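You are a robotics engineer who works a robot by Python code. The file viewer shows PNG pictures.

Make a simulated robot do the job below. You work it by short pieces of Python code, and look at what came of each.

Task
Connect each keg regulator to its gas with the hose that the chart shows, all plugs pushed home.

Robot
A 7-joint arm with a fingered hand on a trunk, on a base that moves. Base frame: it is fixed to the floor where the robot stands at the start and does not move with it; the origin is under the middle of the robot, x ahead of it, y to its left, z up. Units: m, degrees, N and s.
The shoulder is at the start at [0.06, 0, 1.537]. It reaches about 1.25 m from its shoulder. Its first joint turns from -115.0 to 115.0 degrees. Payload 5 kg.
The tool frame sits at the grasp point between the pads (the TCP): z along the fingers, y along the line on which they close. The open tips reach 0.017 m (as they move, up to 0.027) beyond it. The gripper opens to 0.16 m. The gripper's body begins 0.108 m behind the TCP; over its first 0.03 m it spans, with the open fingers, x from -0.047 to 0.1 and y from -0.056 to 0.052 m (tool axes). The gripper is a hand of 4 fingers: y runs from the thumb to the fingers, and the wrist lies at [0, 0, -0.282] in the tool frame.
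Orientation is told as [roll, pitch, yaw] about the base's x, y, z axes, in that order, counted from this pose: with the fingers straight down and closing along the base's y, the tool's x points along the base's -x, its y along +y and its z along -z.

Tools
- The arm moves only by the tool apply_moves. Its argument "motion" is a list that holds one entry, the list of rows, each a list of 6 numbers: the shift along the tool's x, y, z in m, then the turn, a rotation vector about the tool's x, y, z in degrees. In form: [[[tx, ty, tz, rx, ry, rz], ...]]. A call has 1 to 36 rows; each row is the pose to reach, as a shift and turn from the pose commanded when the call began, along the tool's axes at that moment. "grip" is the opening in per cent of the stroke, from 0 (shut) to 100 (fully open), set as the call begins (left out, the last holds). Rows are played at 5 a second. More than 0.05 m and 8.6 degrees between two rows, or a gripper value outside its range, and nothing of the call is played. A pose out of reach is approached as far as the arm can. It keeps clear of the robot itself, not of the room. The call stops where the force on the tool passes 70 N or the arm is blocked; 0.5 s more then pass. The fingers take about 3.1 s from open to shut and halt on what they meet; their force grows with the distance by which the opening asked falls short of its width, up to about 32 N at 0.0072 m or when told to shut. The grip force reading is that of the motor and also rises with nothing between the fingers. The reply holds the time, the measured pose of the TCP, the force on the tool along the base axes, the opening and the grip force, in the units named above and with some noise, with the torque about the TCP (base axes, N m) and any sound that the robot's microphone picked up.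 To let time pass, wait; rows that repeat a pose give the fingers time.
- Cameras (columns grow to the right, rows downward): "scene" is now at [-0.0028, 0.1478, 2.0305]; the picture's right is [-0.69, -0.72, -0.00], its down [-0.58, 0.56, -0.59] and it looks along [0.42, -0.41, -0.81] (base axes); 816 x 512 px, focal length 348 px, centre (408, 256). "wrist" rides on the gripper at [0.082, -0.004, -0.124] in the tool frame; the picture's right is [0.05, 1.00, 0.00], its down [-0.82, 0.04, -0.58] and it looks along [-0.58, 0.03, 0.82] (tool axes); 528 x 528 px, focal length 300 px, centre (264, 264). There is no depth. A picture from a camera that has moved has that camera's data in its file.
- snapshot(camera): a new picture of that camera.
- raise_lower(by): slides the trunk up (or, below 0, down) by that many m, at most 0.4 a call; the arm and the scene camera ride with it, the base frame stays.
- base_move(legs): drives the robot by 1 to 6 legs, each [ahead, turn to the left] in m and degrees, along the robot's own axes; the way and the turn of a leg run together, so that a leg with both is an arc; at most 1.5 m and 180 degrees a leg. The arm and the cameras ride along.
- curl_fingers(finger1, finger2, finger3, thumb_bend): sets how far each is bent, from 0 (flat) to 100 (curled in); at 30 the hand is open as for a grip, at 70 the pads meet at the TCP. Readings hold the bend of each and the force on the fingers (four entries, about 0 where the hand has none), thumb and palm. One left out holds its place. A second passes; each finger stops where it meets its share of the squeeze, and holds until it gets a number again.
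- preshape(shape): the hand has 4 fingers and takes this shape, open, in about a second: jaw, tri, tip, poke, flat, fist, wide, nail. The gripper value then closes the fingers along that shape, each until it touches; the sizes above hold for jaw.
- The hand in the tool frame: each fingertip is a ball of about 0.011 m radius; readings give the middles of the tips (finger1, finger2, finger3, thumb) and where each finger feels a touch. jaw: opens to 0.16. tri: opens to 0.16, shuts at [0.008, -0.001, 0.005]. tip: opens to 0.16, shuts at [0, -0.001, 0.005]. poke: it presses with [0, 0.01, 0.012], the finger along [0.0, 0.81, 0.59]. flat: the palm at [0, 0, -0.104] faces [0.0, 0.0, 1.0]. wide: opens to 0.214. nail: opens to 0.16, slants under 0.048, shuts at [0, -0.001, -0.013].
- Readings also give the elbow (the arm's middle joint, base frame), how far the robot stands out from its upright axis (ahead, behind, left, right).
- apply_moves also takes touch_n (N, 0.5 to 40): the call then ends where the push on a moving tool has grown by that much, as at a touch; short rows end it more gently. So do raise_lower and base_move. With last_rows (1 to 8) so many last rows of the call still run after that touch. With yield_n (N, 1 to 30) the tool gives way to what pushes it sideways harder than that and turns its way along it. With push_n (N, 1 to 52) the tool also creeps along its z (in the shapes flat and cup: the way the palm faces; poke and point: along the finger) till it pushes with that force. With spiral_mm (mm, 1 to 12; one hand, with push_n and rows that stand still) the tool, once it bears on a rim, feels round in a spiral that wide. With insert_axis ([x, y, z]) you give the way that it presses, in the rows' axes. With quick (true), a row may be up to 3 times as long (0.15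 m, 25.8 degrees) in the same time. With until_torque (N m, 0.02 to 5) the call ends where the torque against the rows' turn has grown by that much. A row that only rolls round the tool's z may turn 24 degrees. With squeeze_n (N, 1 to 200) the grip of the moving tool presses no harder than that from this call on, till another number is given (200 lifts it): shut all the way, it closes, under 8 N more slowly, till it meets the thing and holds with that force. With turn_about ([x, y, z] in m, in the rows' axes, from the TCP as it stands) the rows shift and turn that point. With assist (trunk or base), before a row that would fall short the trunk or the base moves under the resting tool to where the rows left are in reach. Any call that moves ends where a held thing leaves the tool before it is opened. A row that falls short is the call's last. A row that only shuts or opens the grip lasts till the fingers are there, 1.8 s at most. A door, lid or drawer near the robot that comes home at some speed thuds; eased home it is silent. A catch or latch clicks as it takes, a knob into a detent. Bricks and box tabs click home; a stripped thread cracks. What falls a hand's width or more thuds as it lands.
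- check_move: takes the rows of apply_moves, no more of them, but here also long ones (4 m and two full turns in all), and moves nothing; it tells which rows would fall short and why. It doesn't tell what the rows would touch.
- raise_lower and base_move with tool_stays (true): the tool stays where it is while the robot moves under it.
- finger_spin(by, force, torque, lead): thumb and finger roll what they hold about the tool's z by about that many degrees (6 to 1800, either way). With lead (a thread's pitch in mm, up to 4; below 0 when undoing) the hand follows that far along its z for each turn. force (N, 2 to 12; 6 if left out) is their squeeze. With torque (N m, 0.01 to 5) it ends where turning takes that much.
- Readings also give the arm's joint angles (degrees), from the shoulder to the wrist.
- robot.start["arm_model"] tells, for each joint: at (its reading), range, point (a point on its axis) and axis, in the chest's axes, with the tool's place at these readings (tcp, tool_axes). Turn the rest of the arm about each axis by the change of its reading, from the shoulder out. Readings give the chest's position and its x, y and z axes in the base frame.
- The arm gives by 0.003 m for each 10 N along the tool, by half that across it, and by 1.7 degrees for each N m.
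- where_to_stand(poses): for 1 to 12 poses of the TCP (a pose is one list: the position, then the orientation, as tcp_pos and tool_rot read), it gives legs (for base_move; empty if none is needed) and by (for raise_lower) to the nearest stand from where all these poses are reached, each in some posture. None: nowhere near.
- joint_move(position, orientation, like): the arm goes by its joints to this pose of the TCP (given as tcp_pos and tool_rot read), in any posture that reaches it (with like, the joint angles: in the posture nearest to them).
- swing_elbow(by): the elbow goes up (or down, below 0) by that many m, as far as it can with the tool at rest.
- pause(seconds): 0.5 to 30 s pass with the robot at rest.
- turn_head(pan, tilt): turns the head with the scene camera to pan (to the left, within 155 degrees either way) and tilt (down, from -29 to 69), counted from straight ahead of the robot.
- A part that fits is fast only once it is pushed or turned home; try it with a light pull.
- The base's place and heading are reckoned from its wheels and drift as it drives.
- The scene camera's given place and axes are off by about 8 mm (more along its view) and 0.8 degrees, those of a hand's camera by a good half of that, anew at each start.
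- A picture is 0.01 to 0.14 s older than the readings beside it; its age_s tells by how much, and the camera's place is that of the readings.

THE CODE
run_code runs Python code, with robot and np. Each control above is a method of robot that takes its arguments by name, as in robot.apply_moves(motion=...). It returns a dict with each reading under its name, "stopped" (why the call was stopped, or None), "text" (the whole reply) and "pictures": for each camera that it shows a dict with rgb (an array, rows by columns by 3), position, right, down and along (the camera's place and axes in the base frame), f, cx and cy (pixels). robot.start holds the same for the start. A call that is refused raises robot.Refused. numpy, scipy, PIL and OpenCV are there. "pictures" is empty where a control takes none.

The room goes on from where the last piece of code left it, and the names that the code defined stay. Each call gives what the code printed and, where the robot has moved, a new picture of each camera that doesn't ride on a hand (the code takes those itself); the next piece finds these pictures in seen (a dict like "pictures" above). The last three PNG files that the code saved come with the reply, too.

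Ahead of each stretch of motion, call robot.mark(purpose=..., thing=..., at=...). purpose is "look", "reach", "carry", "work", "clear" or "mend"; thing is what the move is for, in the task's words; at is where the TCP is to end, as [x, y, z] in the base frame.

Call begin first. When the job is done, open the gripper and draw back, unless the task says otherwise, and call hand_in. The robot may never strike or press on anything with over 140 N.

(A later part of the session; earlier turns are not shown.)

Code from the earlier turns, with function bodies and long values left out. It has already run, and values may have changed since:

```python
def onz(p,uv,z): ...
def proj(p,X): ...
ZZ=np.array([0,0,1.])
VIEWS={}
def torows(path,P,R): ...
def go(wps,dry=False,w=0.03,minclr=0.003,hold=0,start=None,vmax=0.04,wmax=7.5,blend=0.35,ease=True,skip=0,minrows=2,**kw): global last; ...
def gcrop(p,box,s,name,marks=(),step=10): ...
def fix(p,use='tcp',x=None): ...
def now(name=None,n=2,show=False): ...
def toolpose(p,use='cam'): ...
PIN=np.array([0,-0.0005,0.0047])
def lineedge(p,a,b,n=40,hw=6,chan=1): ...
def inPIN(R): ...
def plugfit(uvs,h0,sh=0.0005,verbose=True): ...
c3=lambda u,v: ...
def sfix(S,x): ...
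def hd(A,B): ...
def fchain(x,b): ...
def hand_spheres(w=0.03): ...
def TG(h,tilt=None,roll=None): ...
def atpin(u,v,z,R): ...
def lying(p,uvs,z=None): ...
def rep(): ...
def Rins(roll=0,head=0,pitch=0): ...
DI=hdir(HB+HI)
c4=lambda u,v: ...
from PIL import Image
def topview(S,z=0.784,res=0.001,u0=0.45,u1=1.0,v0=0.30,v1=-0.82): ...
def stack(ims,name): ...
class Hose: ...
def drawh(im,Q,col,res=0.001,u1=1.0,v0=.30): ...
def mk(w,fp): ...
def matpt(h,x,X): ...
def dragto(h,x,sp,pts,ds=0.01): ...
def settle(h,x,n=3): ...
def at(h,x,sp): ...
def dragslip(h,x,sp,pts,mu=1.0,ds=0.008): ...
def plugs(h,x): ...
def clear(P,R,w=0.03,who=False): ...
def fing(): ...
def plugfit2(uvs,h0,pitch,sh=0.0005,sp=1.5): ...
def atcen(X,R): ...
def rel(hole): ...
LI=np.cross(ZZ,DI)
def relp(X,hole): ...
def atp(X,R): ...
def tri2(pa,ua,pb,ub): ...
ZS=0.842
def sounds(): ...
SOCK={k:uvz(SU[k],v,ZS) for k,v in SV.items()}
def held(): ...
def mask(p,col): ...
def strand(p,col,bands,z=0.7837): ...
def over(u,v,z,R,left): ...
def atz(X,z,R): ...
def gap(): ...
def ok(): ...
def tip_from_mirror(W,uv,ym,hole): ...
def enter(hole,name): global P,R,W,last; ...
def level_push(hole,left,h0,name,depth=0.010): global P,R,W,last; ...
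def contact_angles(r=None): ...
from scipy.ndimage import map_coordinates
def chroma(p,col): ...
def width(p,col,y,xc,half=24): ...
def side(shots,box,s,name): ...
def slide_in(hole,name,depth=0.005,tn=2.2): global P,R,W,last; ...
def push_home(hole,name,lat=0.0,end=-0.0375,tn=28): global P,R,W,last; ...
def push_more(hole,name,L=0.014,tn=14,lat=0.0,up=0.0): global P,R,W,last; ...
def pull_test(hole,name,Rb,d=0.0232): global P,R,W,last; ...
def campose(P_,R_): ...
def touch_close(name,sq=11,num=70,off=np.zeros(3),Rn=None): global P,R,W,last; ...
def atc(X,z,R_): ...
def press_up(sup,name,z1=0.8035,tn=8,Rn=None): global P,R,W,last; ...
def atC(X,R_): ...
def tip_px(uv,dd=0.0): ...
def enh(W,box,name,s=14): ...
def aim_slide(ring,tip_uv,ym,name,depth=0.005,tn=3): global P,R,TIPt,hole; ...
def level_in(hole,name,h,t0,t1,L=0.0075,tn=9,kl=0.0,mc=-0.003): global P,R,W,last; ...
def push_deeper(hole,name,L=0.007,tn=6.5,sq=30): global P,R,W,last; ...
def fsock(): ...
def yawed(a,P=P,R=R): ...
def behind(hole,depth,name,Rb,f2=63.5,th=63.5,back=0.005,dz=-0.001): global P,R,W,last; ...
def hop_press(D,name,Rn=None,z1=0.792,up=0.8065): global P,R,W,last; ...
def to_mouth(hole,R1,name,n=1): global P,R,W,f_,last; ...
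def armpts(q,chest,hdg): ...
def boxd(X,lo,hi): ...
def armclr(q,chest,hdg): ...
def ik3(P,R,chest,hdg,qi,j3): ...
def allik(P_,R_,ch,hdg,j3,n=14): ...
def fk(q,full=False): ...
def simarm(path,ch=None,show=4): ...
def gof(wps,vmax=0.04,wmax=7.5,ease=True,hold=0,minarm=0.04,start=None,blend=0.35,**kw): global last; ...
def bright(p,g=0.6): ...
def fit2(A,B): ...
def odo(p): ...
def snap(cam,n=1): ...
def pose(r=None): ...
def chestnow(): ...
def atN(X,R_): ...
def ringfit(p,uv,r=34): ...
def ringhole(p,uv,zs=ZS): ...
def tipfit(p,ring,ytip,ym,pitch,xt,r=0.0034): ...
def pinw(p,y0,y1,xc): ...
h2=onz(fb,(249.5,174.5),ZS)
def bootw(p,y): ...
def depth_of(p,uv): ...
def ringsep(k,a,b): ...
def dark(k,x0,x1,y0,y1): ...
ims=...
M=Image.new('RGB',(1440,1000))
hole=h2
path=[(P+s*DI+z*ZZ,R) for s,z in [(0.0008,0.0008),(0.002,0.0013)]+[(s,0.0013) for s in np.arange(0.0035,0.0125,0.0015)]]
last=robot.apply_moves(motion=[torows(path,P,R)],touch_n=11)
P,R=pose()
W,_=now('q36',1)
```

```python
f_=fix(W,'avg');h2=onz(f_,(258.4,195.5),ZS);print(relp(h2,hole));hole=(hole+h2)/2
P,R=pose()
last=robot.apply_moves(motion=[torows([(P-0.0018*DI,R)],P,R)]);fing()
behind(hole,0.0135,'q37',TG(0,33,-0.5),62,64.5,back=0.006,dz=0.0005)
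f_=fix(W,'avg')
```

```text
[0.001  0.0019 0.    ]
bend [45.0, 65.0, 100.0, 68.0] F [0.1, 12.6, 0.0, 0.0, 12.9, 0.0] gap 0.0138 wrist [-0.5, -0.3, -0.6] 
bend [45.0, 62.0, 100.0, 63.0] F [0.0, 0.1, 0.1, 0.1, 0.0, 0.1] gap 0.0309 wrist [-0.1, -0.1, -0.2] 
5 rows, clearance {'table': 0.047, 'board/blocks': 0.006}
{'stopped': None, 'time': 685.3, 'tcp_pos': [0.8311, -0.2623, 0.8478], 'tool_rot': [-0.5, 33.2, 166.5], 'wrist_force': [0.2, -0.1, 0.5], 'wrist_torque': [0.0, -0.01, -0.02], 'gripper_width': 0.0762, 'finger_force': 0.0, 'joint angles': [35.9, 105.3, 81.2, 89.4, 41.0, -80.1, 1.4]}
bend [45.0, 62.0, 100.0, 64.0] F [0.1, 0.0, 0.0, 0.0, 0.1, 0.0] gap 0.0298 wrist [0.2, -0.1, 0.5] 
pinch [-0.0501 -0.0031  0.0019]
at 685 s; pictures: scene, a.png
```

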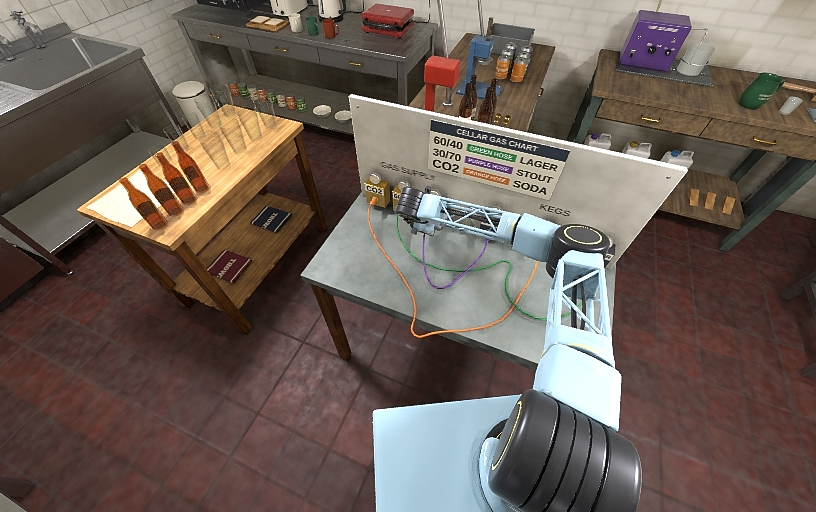

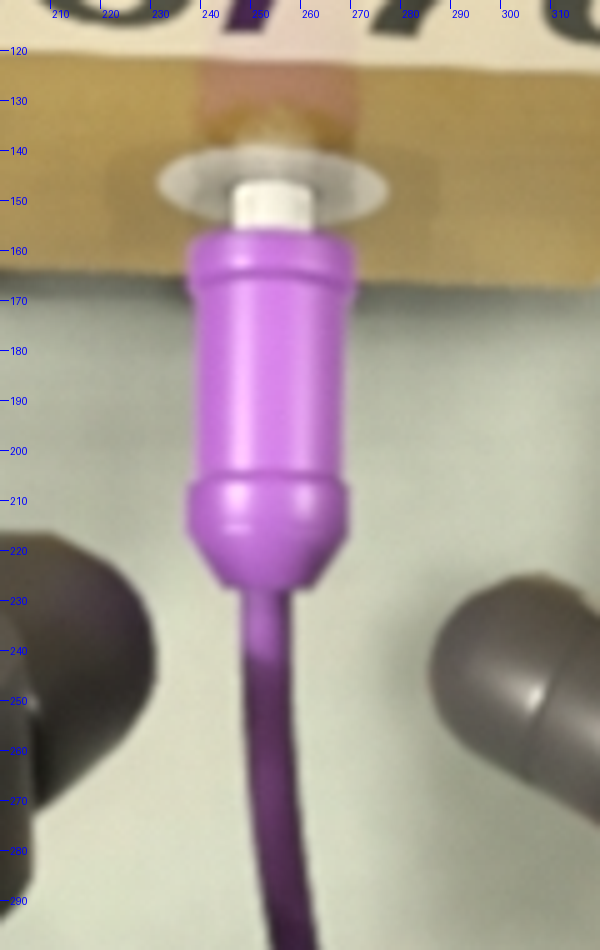

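```python
Pa,Ra=toolpose(W,'avg');h2=onz(f_,(254.4,147.2),ZS);e=relp(Pa+Ra@PIN,h2);print(e)
Pb,Rb=toolpose(VIEWS['q8'],'avg');print(relp(Pb+Rb@PIN,onz(fix(VIEWS['q8'],'avg'),(254.7,151),ZS)))
a=dark('q37',251,257,161.5,167.5);b=dark('q37',250,256,201.5,207.5);print(a,b,ringsep('q37',(254,a),(253,b)))
hole=h2;P,R=pose()
last=robot.apply_moves(motion=[torows([(P+0.0015*DI+0.0007*LI+(0.0002-e[2])*ZZ,R)],P,R)])
last=robot.curl_fingers(finger2=71.5,thumb_bend=70);fing();print(last.get('touch'),last['fingertips'])
P,R=pose();print('pinch',relp(P+R@PIN,hole),fsock())
W,_=now('q38',1);gcrop(W,(200,120,320,300),5,'a.png')
```

```text
[-0.0492 -0.0011  0.0013]
[-0.047  -0.0011  0.0011]
164.75000000000074 204.95000000000078 0.01953
bend [45.0, 69.0, 100.0, 70.0] F [0.1, 1.5, 0.0, 0.1, 2.4, 0.0] gap 0.0063 wrist [-0.2, 1.8, 0.2] 
[None, [0.0034, 0.0057, 0.01], None, [0.0031, -0.005, 0.0101]] [[0.0295, 0.061, 0.0074], [0.0005, 0.0139, 0.0067], [-0.0309, -0.0254, -0.0532], [-0.0002, -0.0144, 0.0051]]
pinch [-0.0468  0.0025  0.0008] [-0.2  0.3  0.1]
at 687 s; pictures: scene, a.png
```

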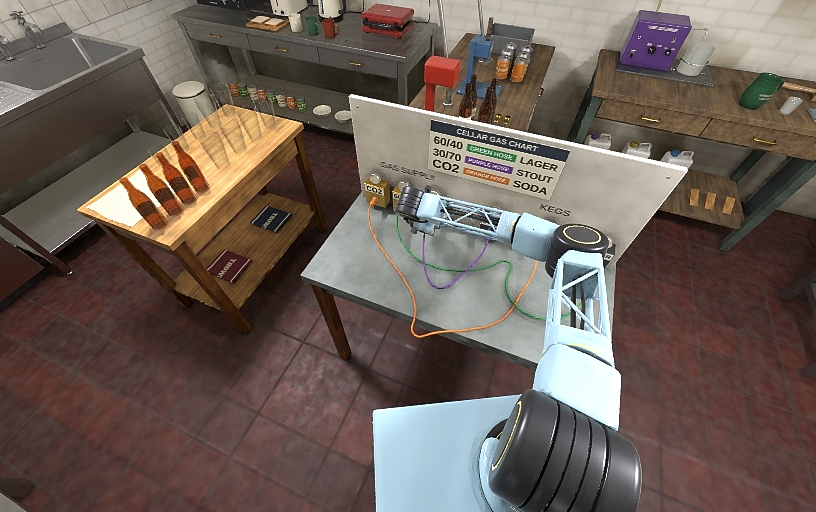

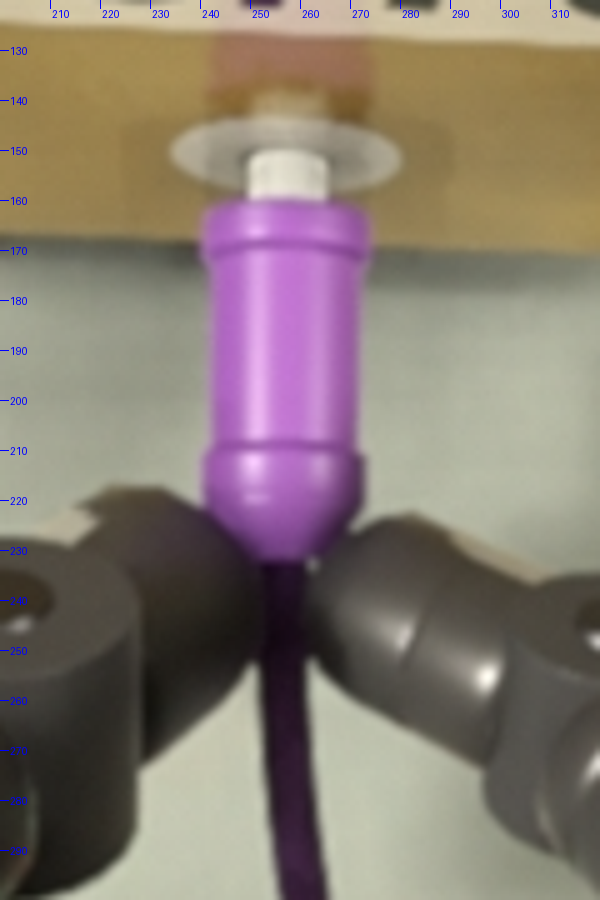

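```python
robot.mark(purpose='work',thing='push the purple plug home in 30/70',at=[float(x) for x in P+0.008*DI])
P,R=pose()
path=[(P-0.0008*ZZ+0.0003*DI,R)]+[(P-0.0008*ZZ+d*DI,R) for d in np.arange(0.002,0.0221,0.002)]
last=robot.apply_moves(motion=[torows(path,P,R)],touch_n=27);print(last['stopped'],sounds());fing()
P,R=pose();print('pinch',relp(P+R@PIN,hole),fsock())
W,_=now('q39',1);gcrop(W,(200,120,320,300),5,'a.png')
```

```text
stopped in row 12: the force on the tool changed by as much as was asked; the commanded pose now lies on the row's line, as far along as the tool got ['heard: snap']
bend [45.0, 69.0, 100.0, 70.0] F [0.0, 4.0, 0.0, 0.1, 4.0, 0.1] gap 0.0047 wrist [-6.1, 0.7, 1.8] 
pinch [-0.0395  0.0011  0.0004] [-6.1 -0.5  1.8]
at 690 s; pictures: scene, a.png
```

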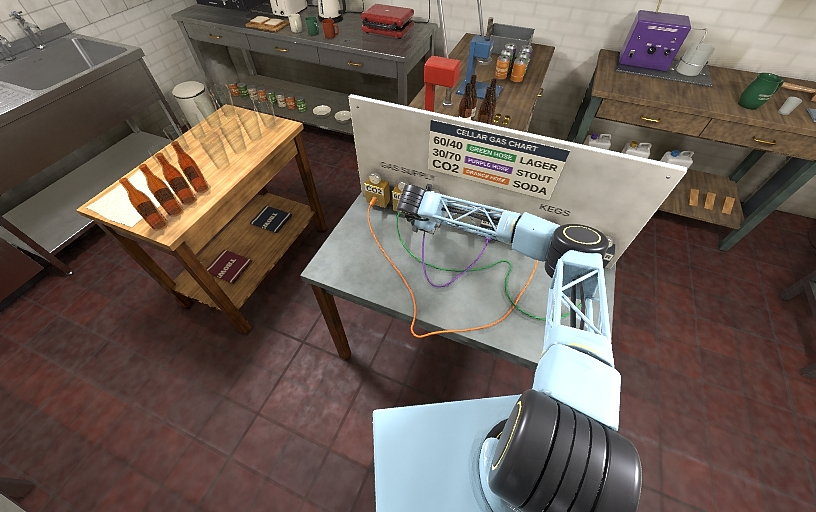

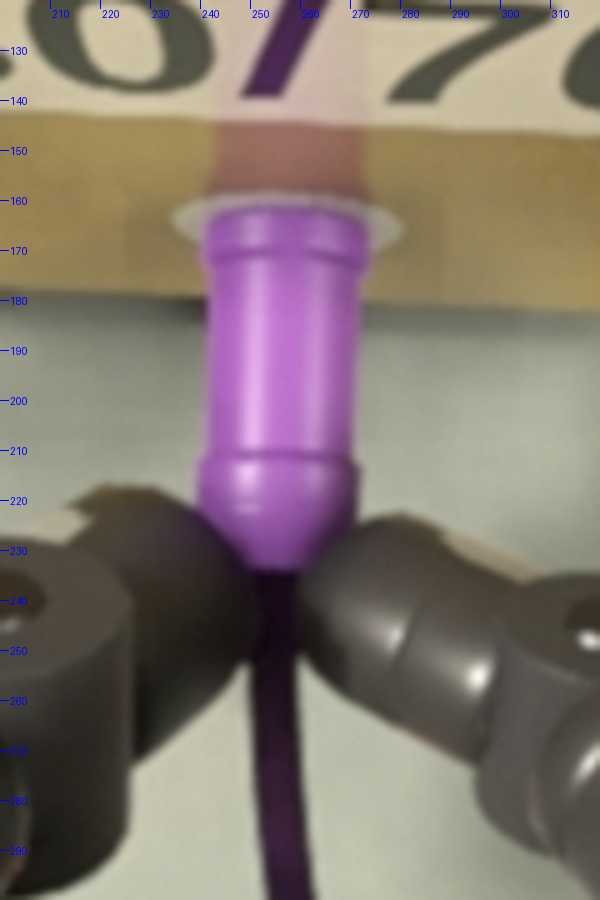

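```python
pull_test(hole,'q40',TG(-5,35,-0.5),d=0.0235);print(fsock())
```

```text
bend [45.0, 64.0, 100.0, 64.0] F [0.0, 0.0, 0.0, 0.1, 0.1, 0.0] gap 0.0254 wrist [-0.3, 0.5, -0.3] 
2 rows, clearance {'table': 0.0476, 'board/blocks': 0.0094}
{'stopped': None, 'time': 692.2, 'tcp_pos': [0.8557, -0.2657, 0.8461], 'tool_rot': [-0.6, 35.3, 162.1], 'wrist_force': [-0.7, -1.4, 0.5], 'wrist_torque': [0.02, -0.03, -0.01], 'gripper_width': 0.0761, 'finger_force': 0.0, 'joint angles': [33.7, 105.4, 81.5, 85.2, 39.3, -80.8, 4.3]}
bend [45.0, 66.0, 100.0, 68.0] F [0.0, 11.5, 0.0, 0.0, 15.0, 0.1] gap 0.0123 wrist [1.6, 4.2, 0.6] 
pinch [-0.0246  0.0022  0.0005]
stopped in row 4: the force on the tool changed by as much as was asked; the commanded pose now lies on the row's line, as far along as the tool got []
bend [45.0, 66.0, 100.0, 68.0] F [0.1, 11.9, 0.1, 0.0, 13.2, 0.0] gap 0.0134 wrist [2.0, 0.9, -0.1] 
pinch [-0.0245  0.0022  0.0002]
[ 1.8  1.3 -0.1]
at 695 s; pictures: scene, a.png
```

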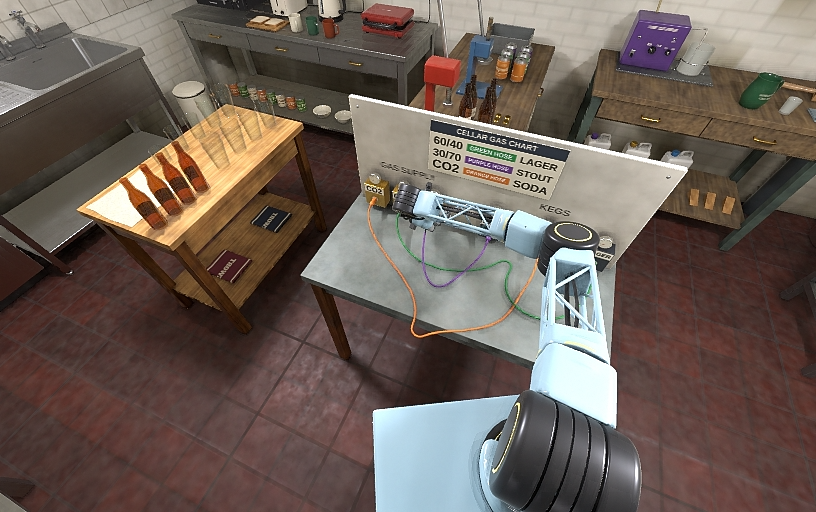

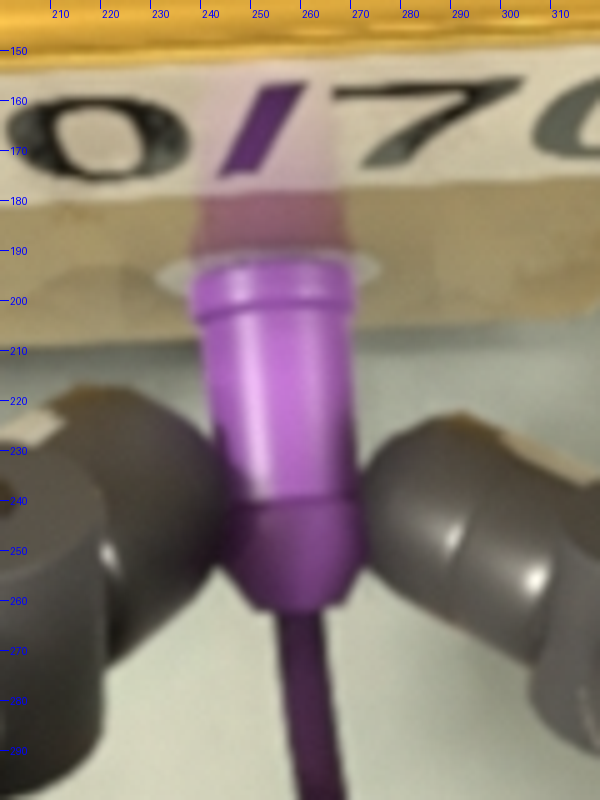

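```python
fin=atpin(0.60,-0.25,1.27,TG(-25,20,0))
robot.mark(purpose='clear',thing='purple plug in 30/70',at=[float(x) for x in fin[0]])
last=robot.curl_fingers(finger2=63.5,thumb_bend=63.5);fing()
P,R=pose()
wps=[atp(hole-0.05*DI+0.03*ZZ,TG(-5,36,-1)),atpin(0.79,-0.10,0.97,TG(-9,33,0))]
path=go(wps+[fin],start=(P,R),vmax=0.04,w=0.028,dry=True);simarm(path,show=5)
go(wps,start=(P,R),vmax=0.035,w=0.028)
gof([fin],vmax=0.04,grip=100);fing()
S=snap('scene',8);gcrop(S,(340,110,660,350),5,'a.png',step=20)
```

```text
bend [45.0, 63.0, 100.0, 62.0] F [0.0, 0.0, 0.1, 0.0, 0.0, 0.0] gap 0.0303 wrist [-0.1, 0.3, -0.1] 
16 rows, clearance {'table': 0.063, 'board/blocks': 0.0145}
every row is in reach
fingertips at the last pose, as now bent (base frame): [[0.521, -0.44, 1.277], [0.52, -0.394, 1.268], [0.513, -0.325, 1.313], [0.552, -0.352, 1.27]]
0 [ 34. 105.  82.  88.  39. -83.   6.] 0.0 0.041 [ 0.64 -0.51  1.17]
5 [  39.   99.   90.  108.   51. -102.   15.] 0.0 0.191 [ 0.65 -0.55  1.23]
10 [  44.   90.  104.  120.   74. -115.   28.] 0.0 0.341 [ 0.65 -0.6   1.31]
15 [  50.   77.  114.  124.   98. -115.   39.] 0.0 0.453 [ 0.62 -0.65  1.43]
7 rows, clearance {'table': 0.06, 'board/blocks': 0.013}
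{'stopped': None, 'time': 697.4, 'tcp_pos': [0.754, -0.2719, 0.974], 'tool_rot': [0.1, 32.9, 158.3], 'wrist_force': [-0.5, -0.9, 0.0], 'wrist_torque': [0.02, 0.01, 0.02], 'gripper_width': 0.0775, 'finger_force': 0.1, 'joint angles': [37.8, 99.2, 87.6, 104.1, 48.5, -98.0, 12.6]}
12 rows; arm clearance 0.171
{'stopped': None, 'time': 700.3, 'tcp_pos': [0.5297, -0.3699, 1.2726], 'tool_rot': [-0.2, 20.4, 141.7], 'wrist_force': [-0.4, 0.0, 0.5], 'wrist_torque': [-0.03, -0.03, 0.01], 'gripper_width': 0.1599, 'finger_force': 0.1, 'joint angles': [56.2, 59.5, 104.5, 124.6, 106.3, -95.3, 35.5]}
elbow [ 0.5403 -0.6711  1.5632] tcp [ 0.5932 -0.2481  1.2726] chest 1.3013
bend [2.0, 30.0, 2.0, 30.0] F [0.0, 0.0, 0.0, 0.0, 0.0, 0.1] gap 0.1617 wrist [-0.4, 0.0, 0.5]
at 700 s; pictures: scene, a.png
```

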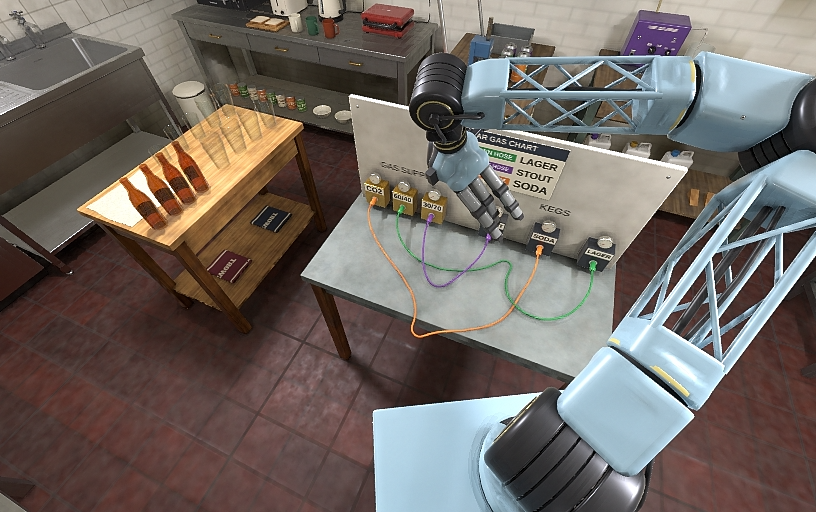

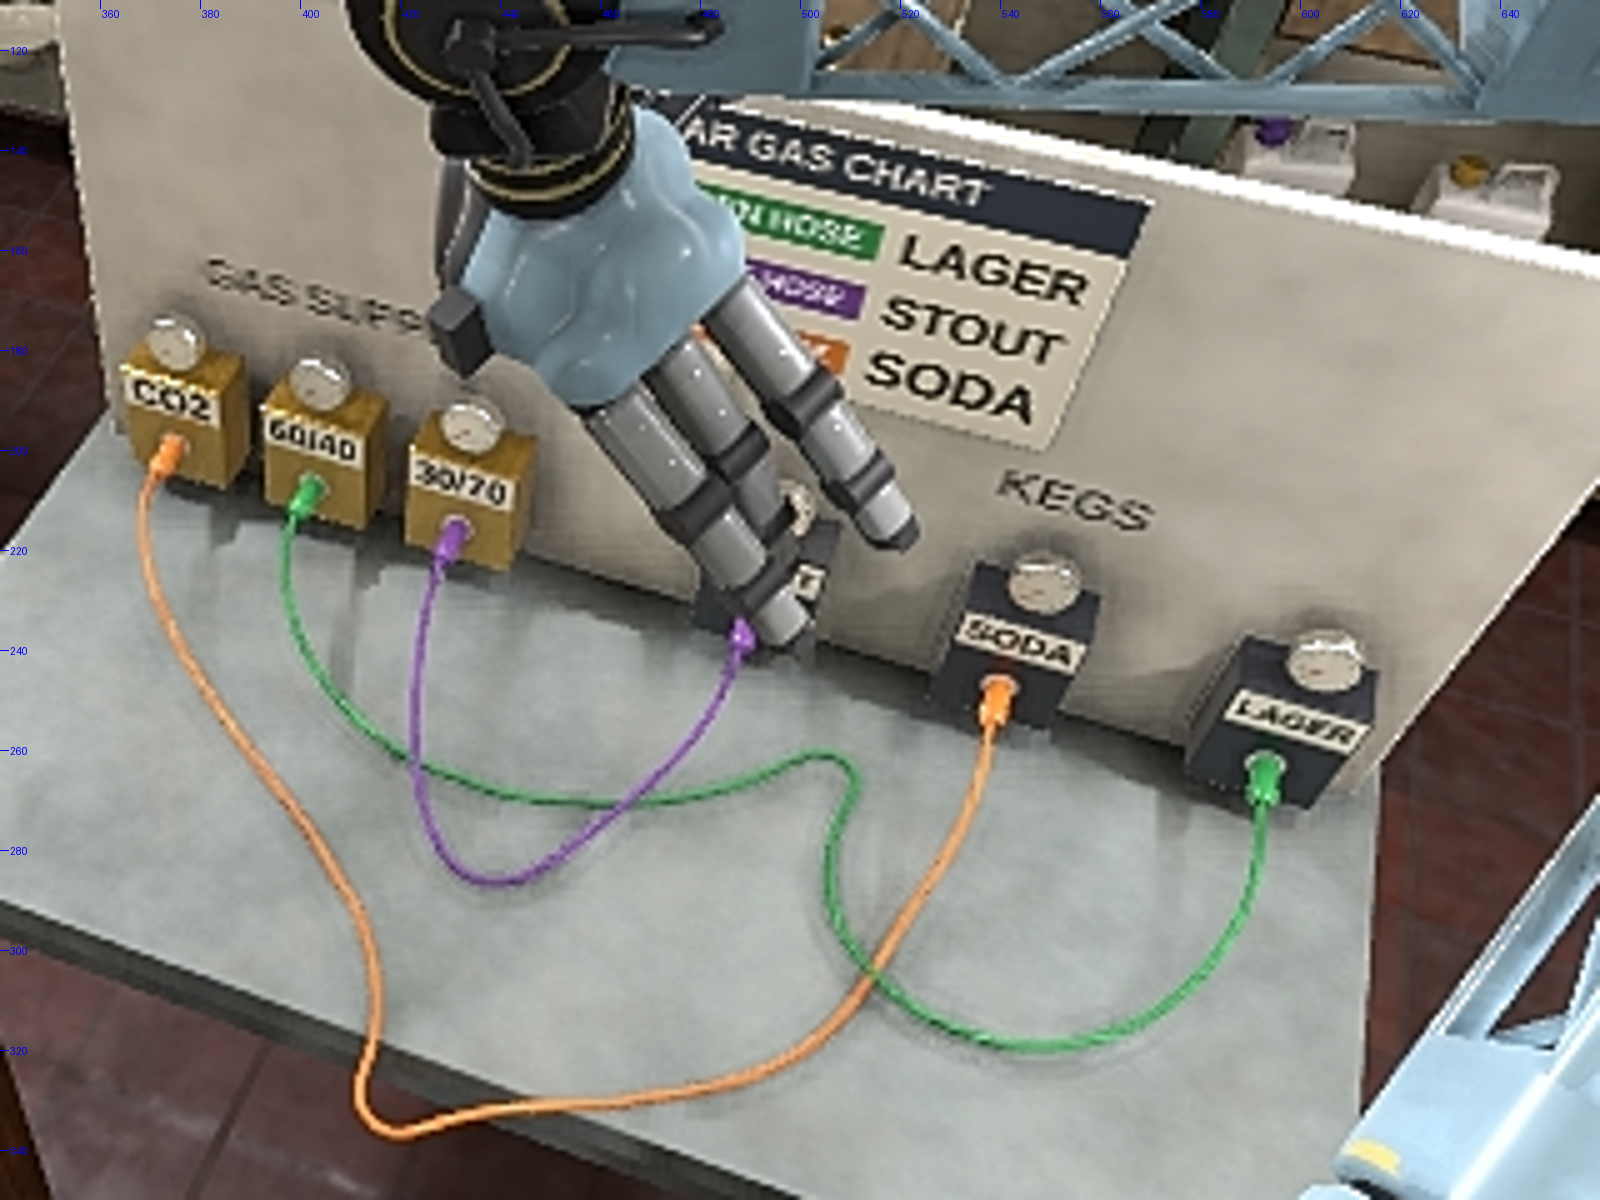

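```python
W,_=now('end',8,True);f_=fix(W,'avg')
tiles=[]
for k,X in SOCK.items():
    uv=proj(f_,X);print(k,np.round(uv))
    if 20<uv[0]<508 and 20<uv[1]<498:tiles.append(Image.fromarray(W['rgb']).crop((int(uv[0])-30,int(uv[1])-30,int(uv[0])+30,int(uv[1])+40)).resize((420,490),Image.BICUBIC))
if tiles:
    M=Image.new('RGB',(420*len(tiles),490))
    for i,im in enumerate(tiles):M.paste(im,(420*i,0))
    M.save('a.png')
print(last['text'][-300:])
```

```text
co2 [-34. 120.]
6040 [26. 91.]
3070 [87. 60.]
stout [212.  -1.]
soda [316. -53.]
lager [ 428. -109.]
): [-0.657, 0.333]
robot x, y, heading: [-0.0192, -0.5434, 16.5]
stands out: [0.674, 0.31, 0.35, 0.417]
chest position: [-0.0182, -0.5465, 1.3013]
chest axes: [[0.9583, 0.2856, -0.0001], [-0.2856, 0.9583, -0.0002], [0.0, 0.0002, 1.0]]
head pan, tilt: [-4.9, 52.1]
stops so far: 1, the hardest at 79 N
at 700 s; pictures: w.png, a.png
```

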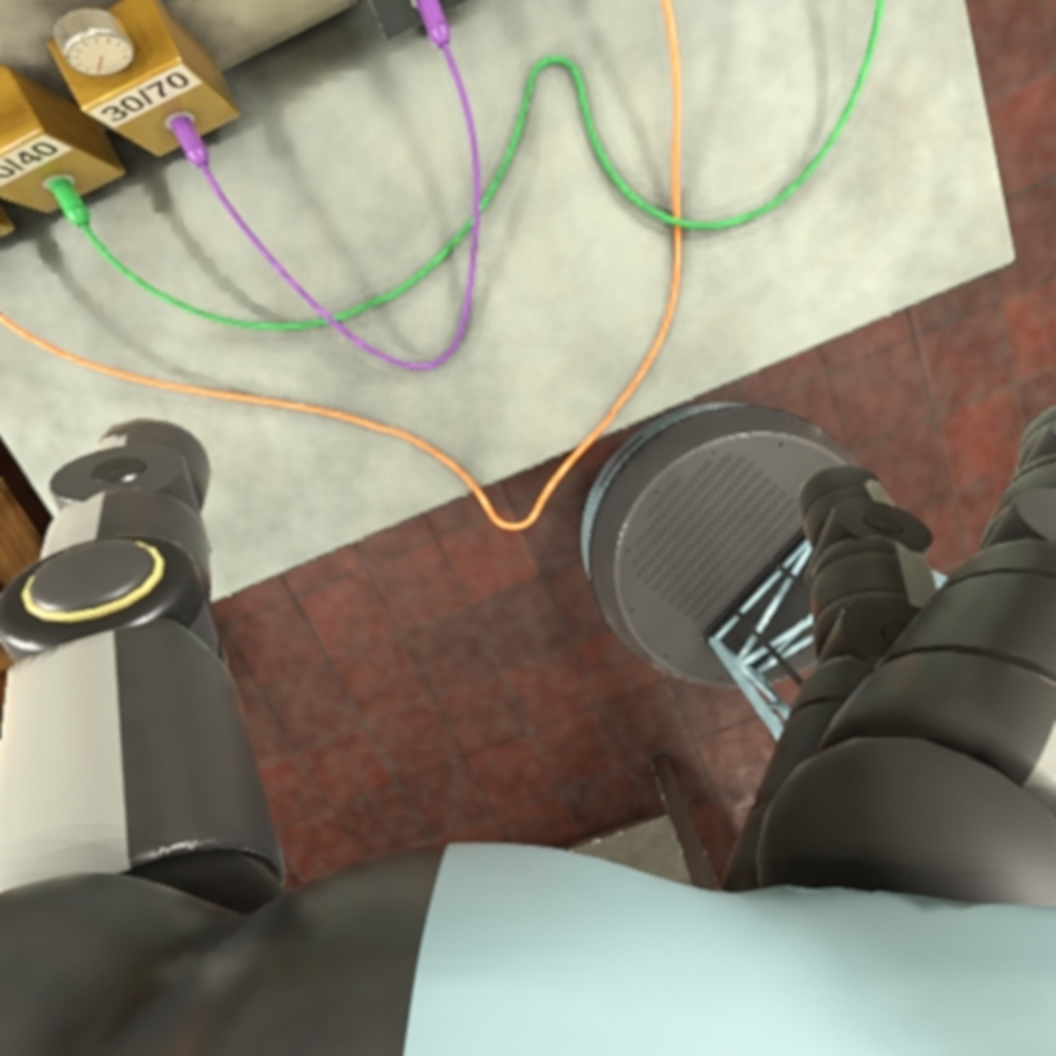

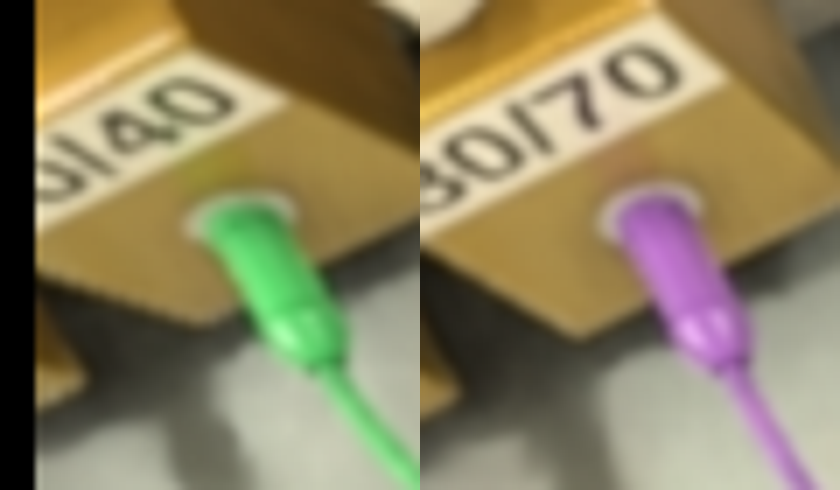

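```python
for k,uv in (('stout',(221.8,22.5)),('3070',(101.2,82.8)),('6040',(41.5,112.3))):print(k,relp(onz(f_,uv,ZS),SOCK[k]))
gcrop(W,(180,0,250,45),14,'a.png',step=5)
```

```text
stout [-0.0361 -0.0011  0.    ]
3070 [-0.0382 -0.0041  0.    ]
6040 [-0.0388 -0.006   0.    ]
at 700 s; pictures: a.png
```

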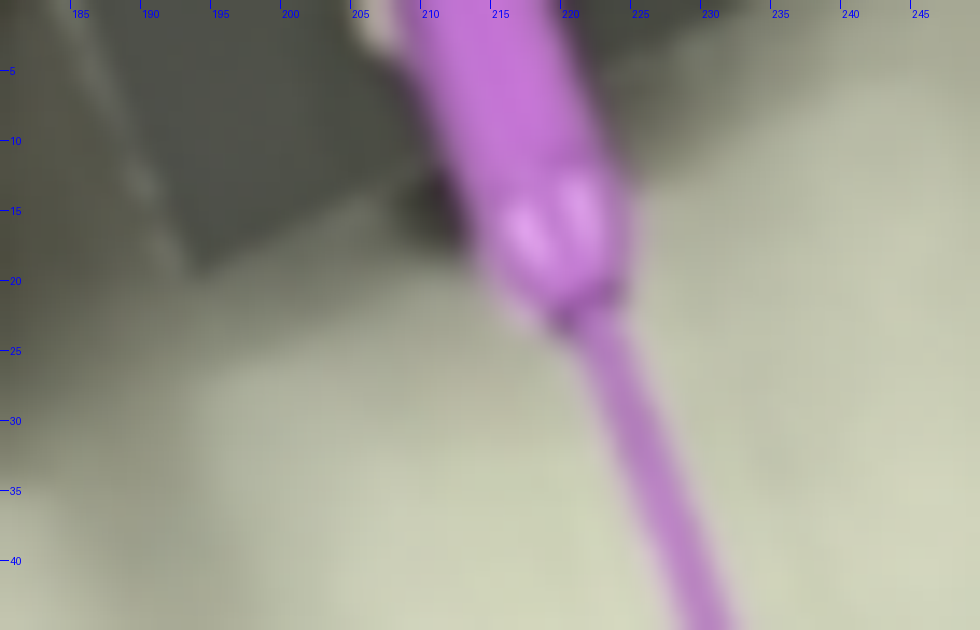

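Request:
hand_in()

```text
Handed in.
```

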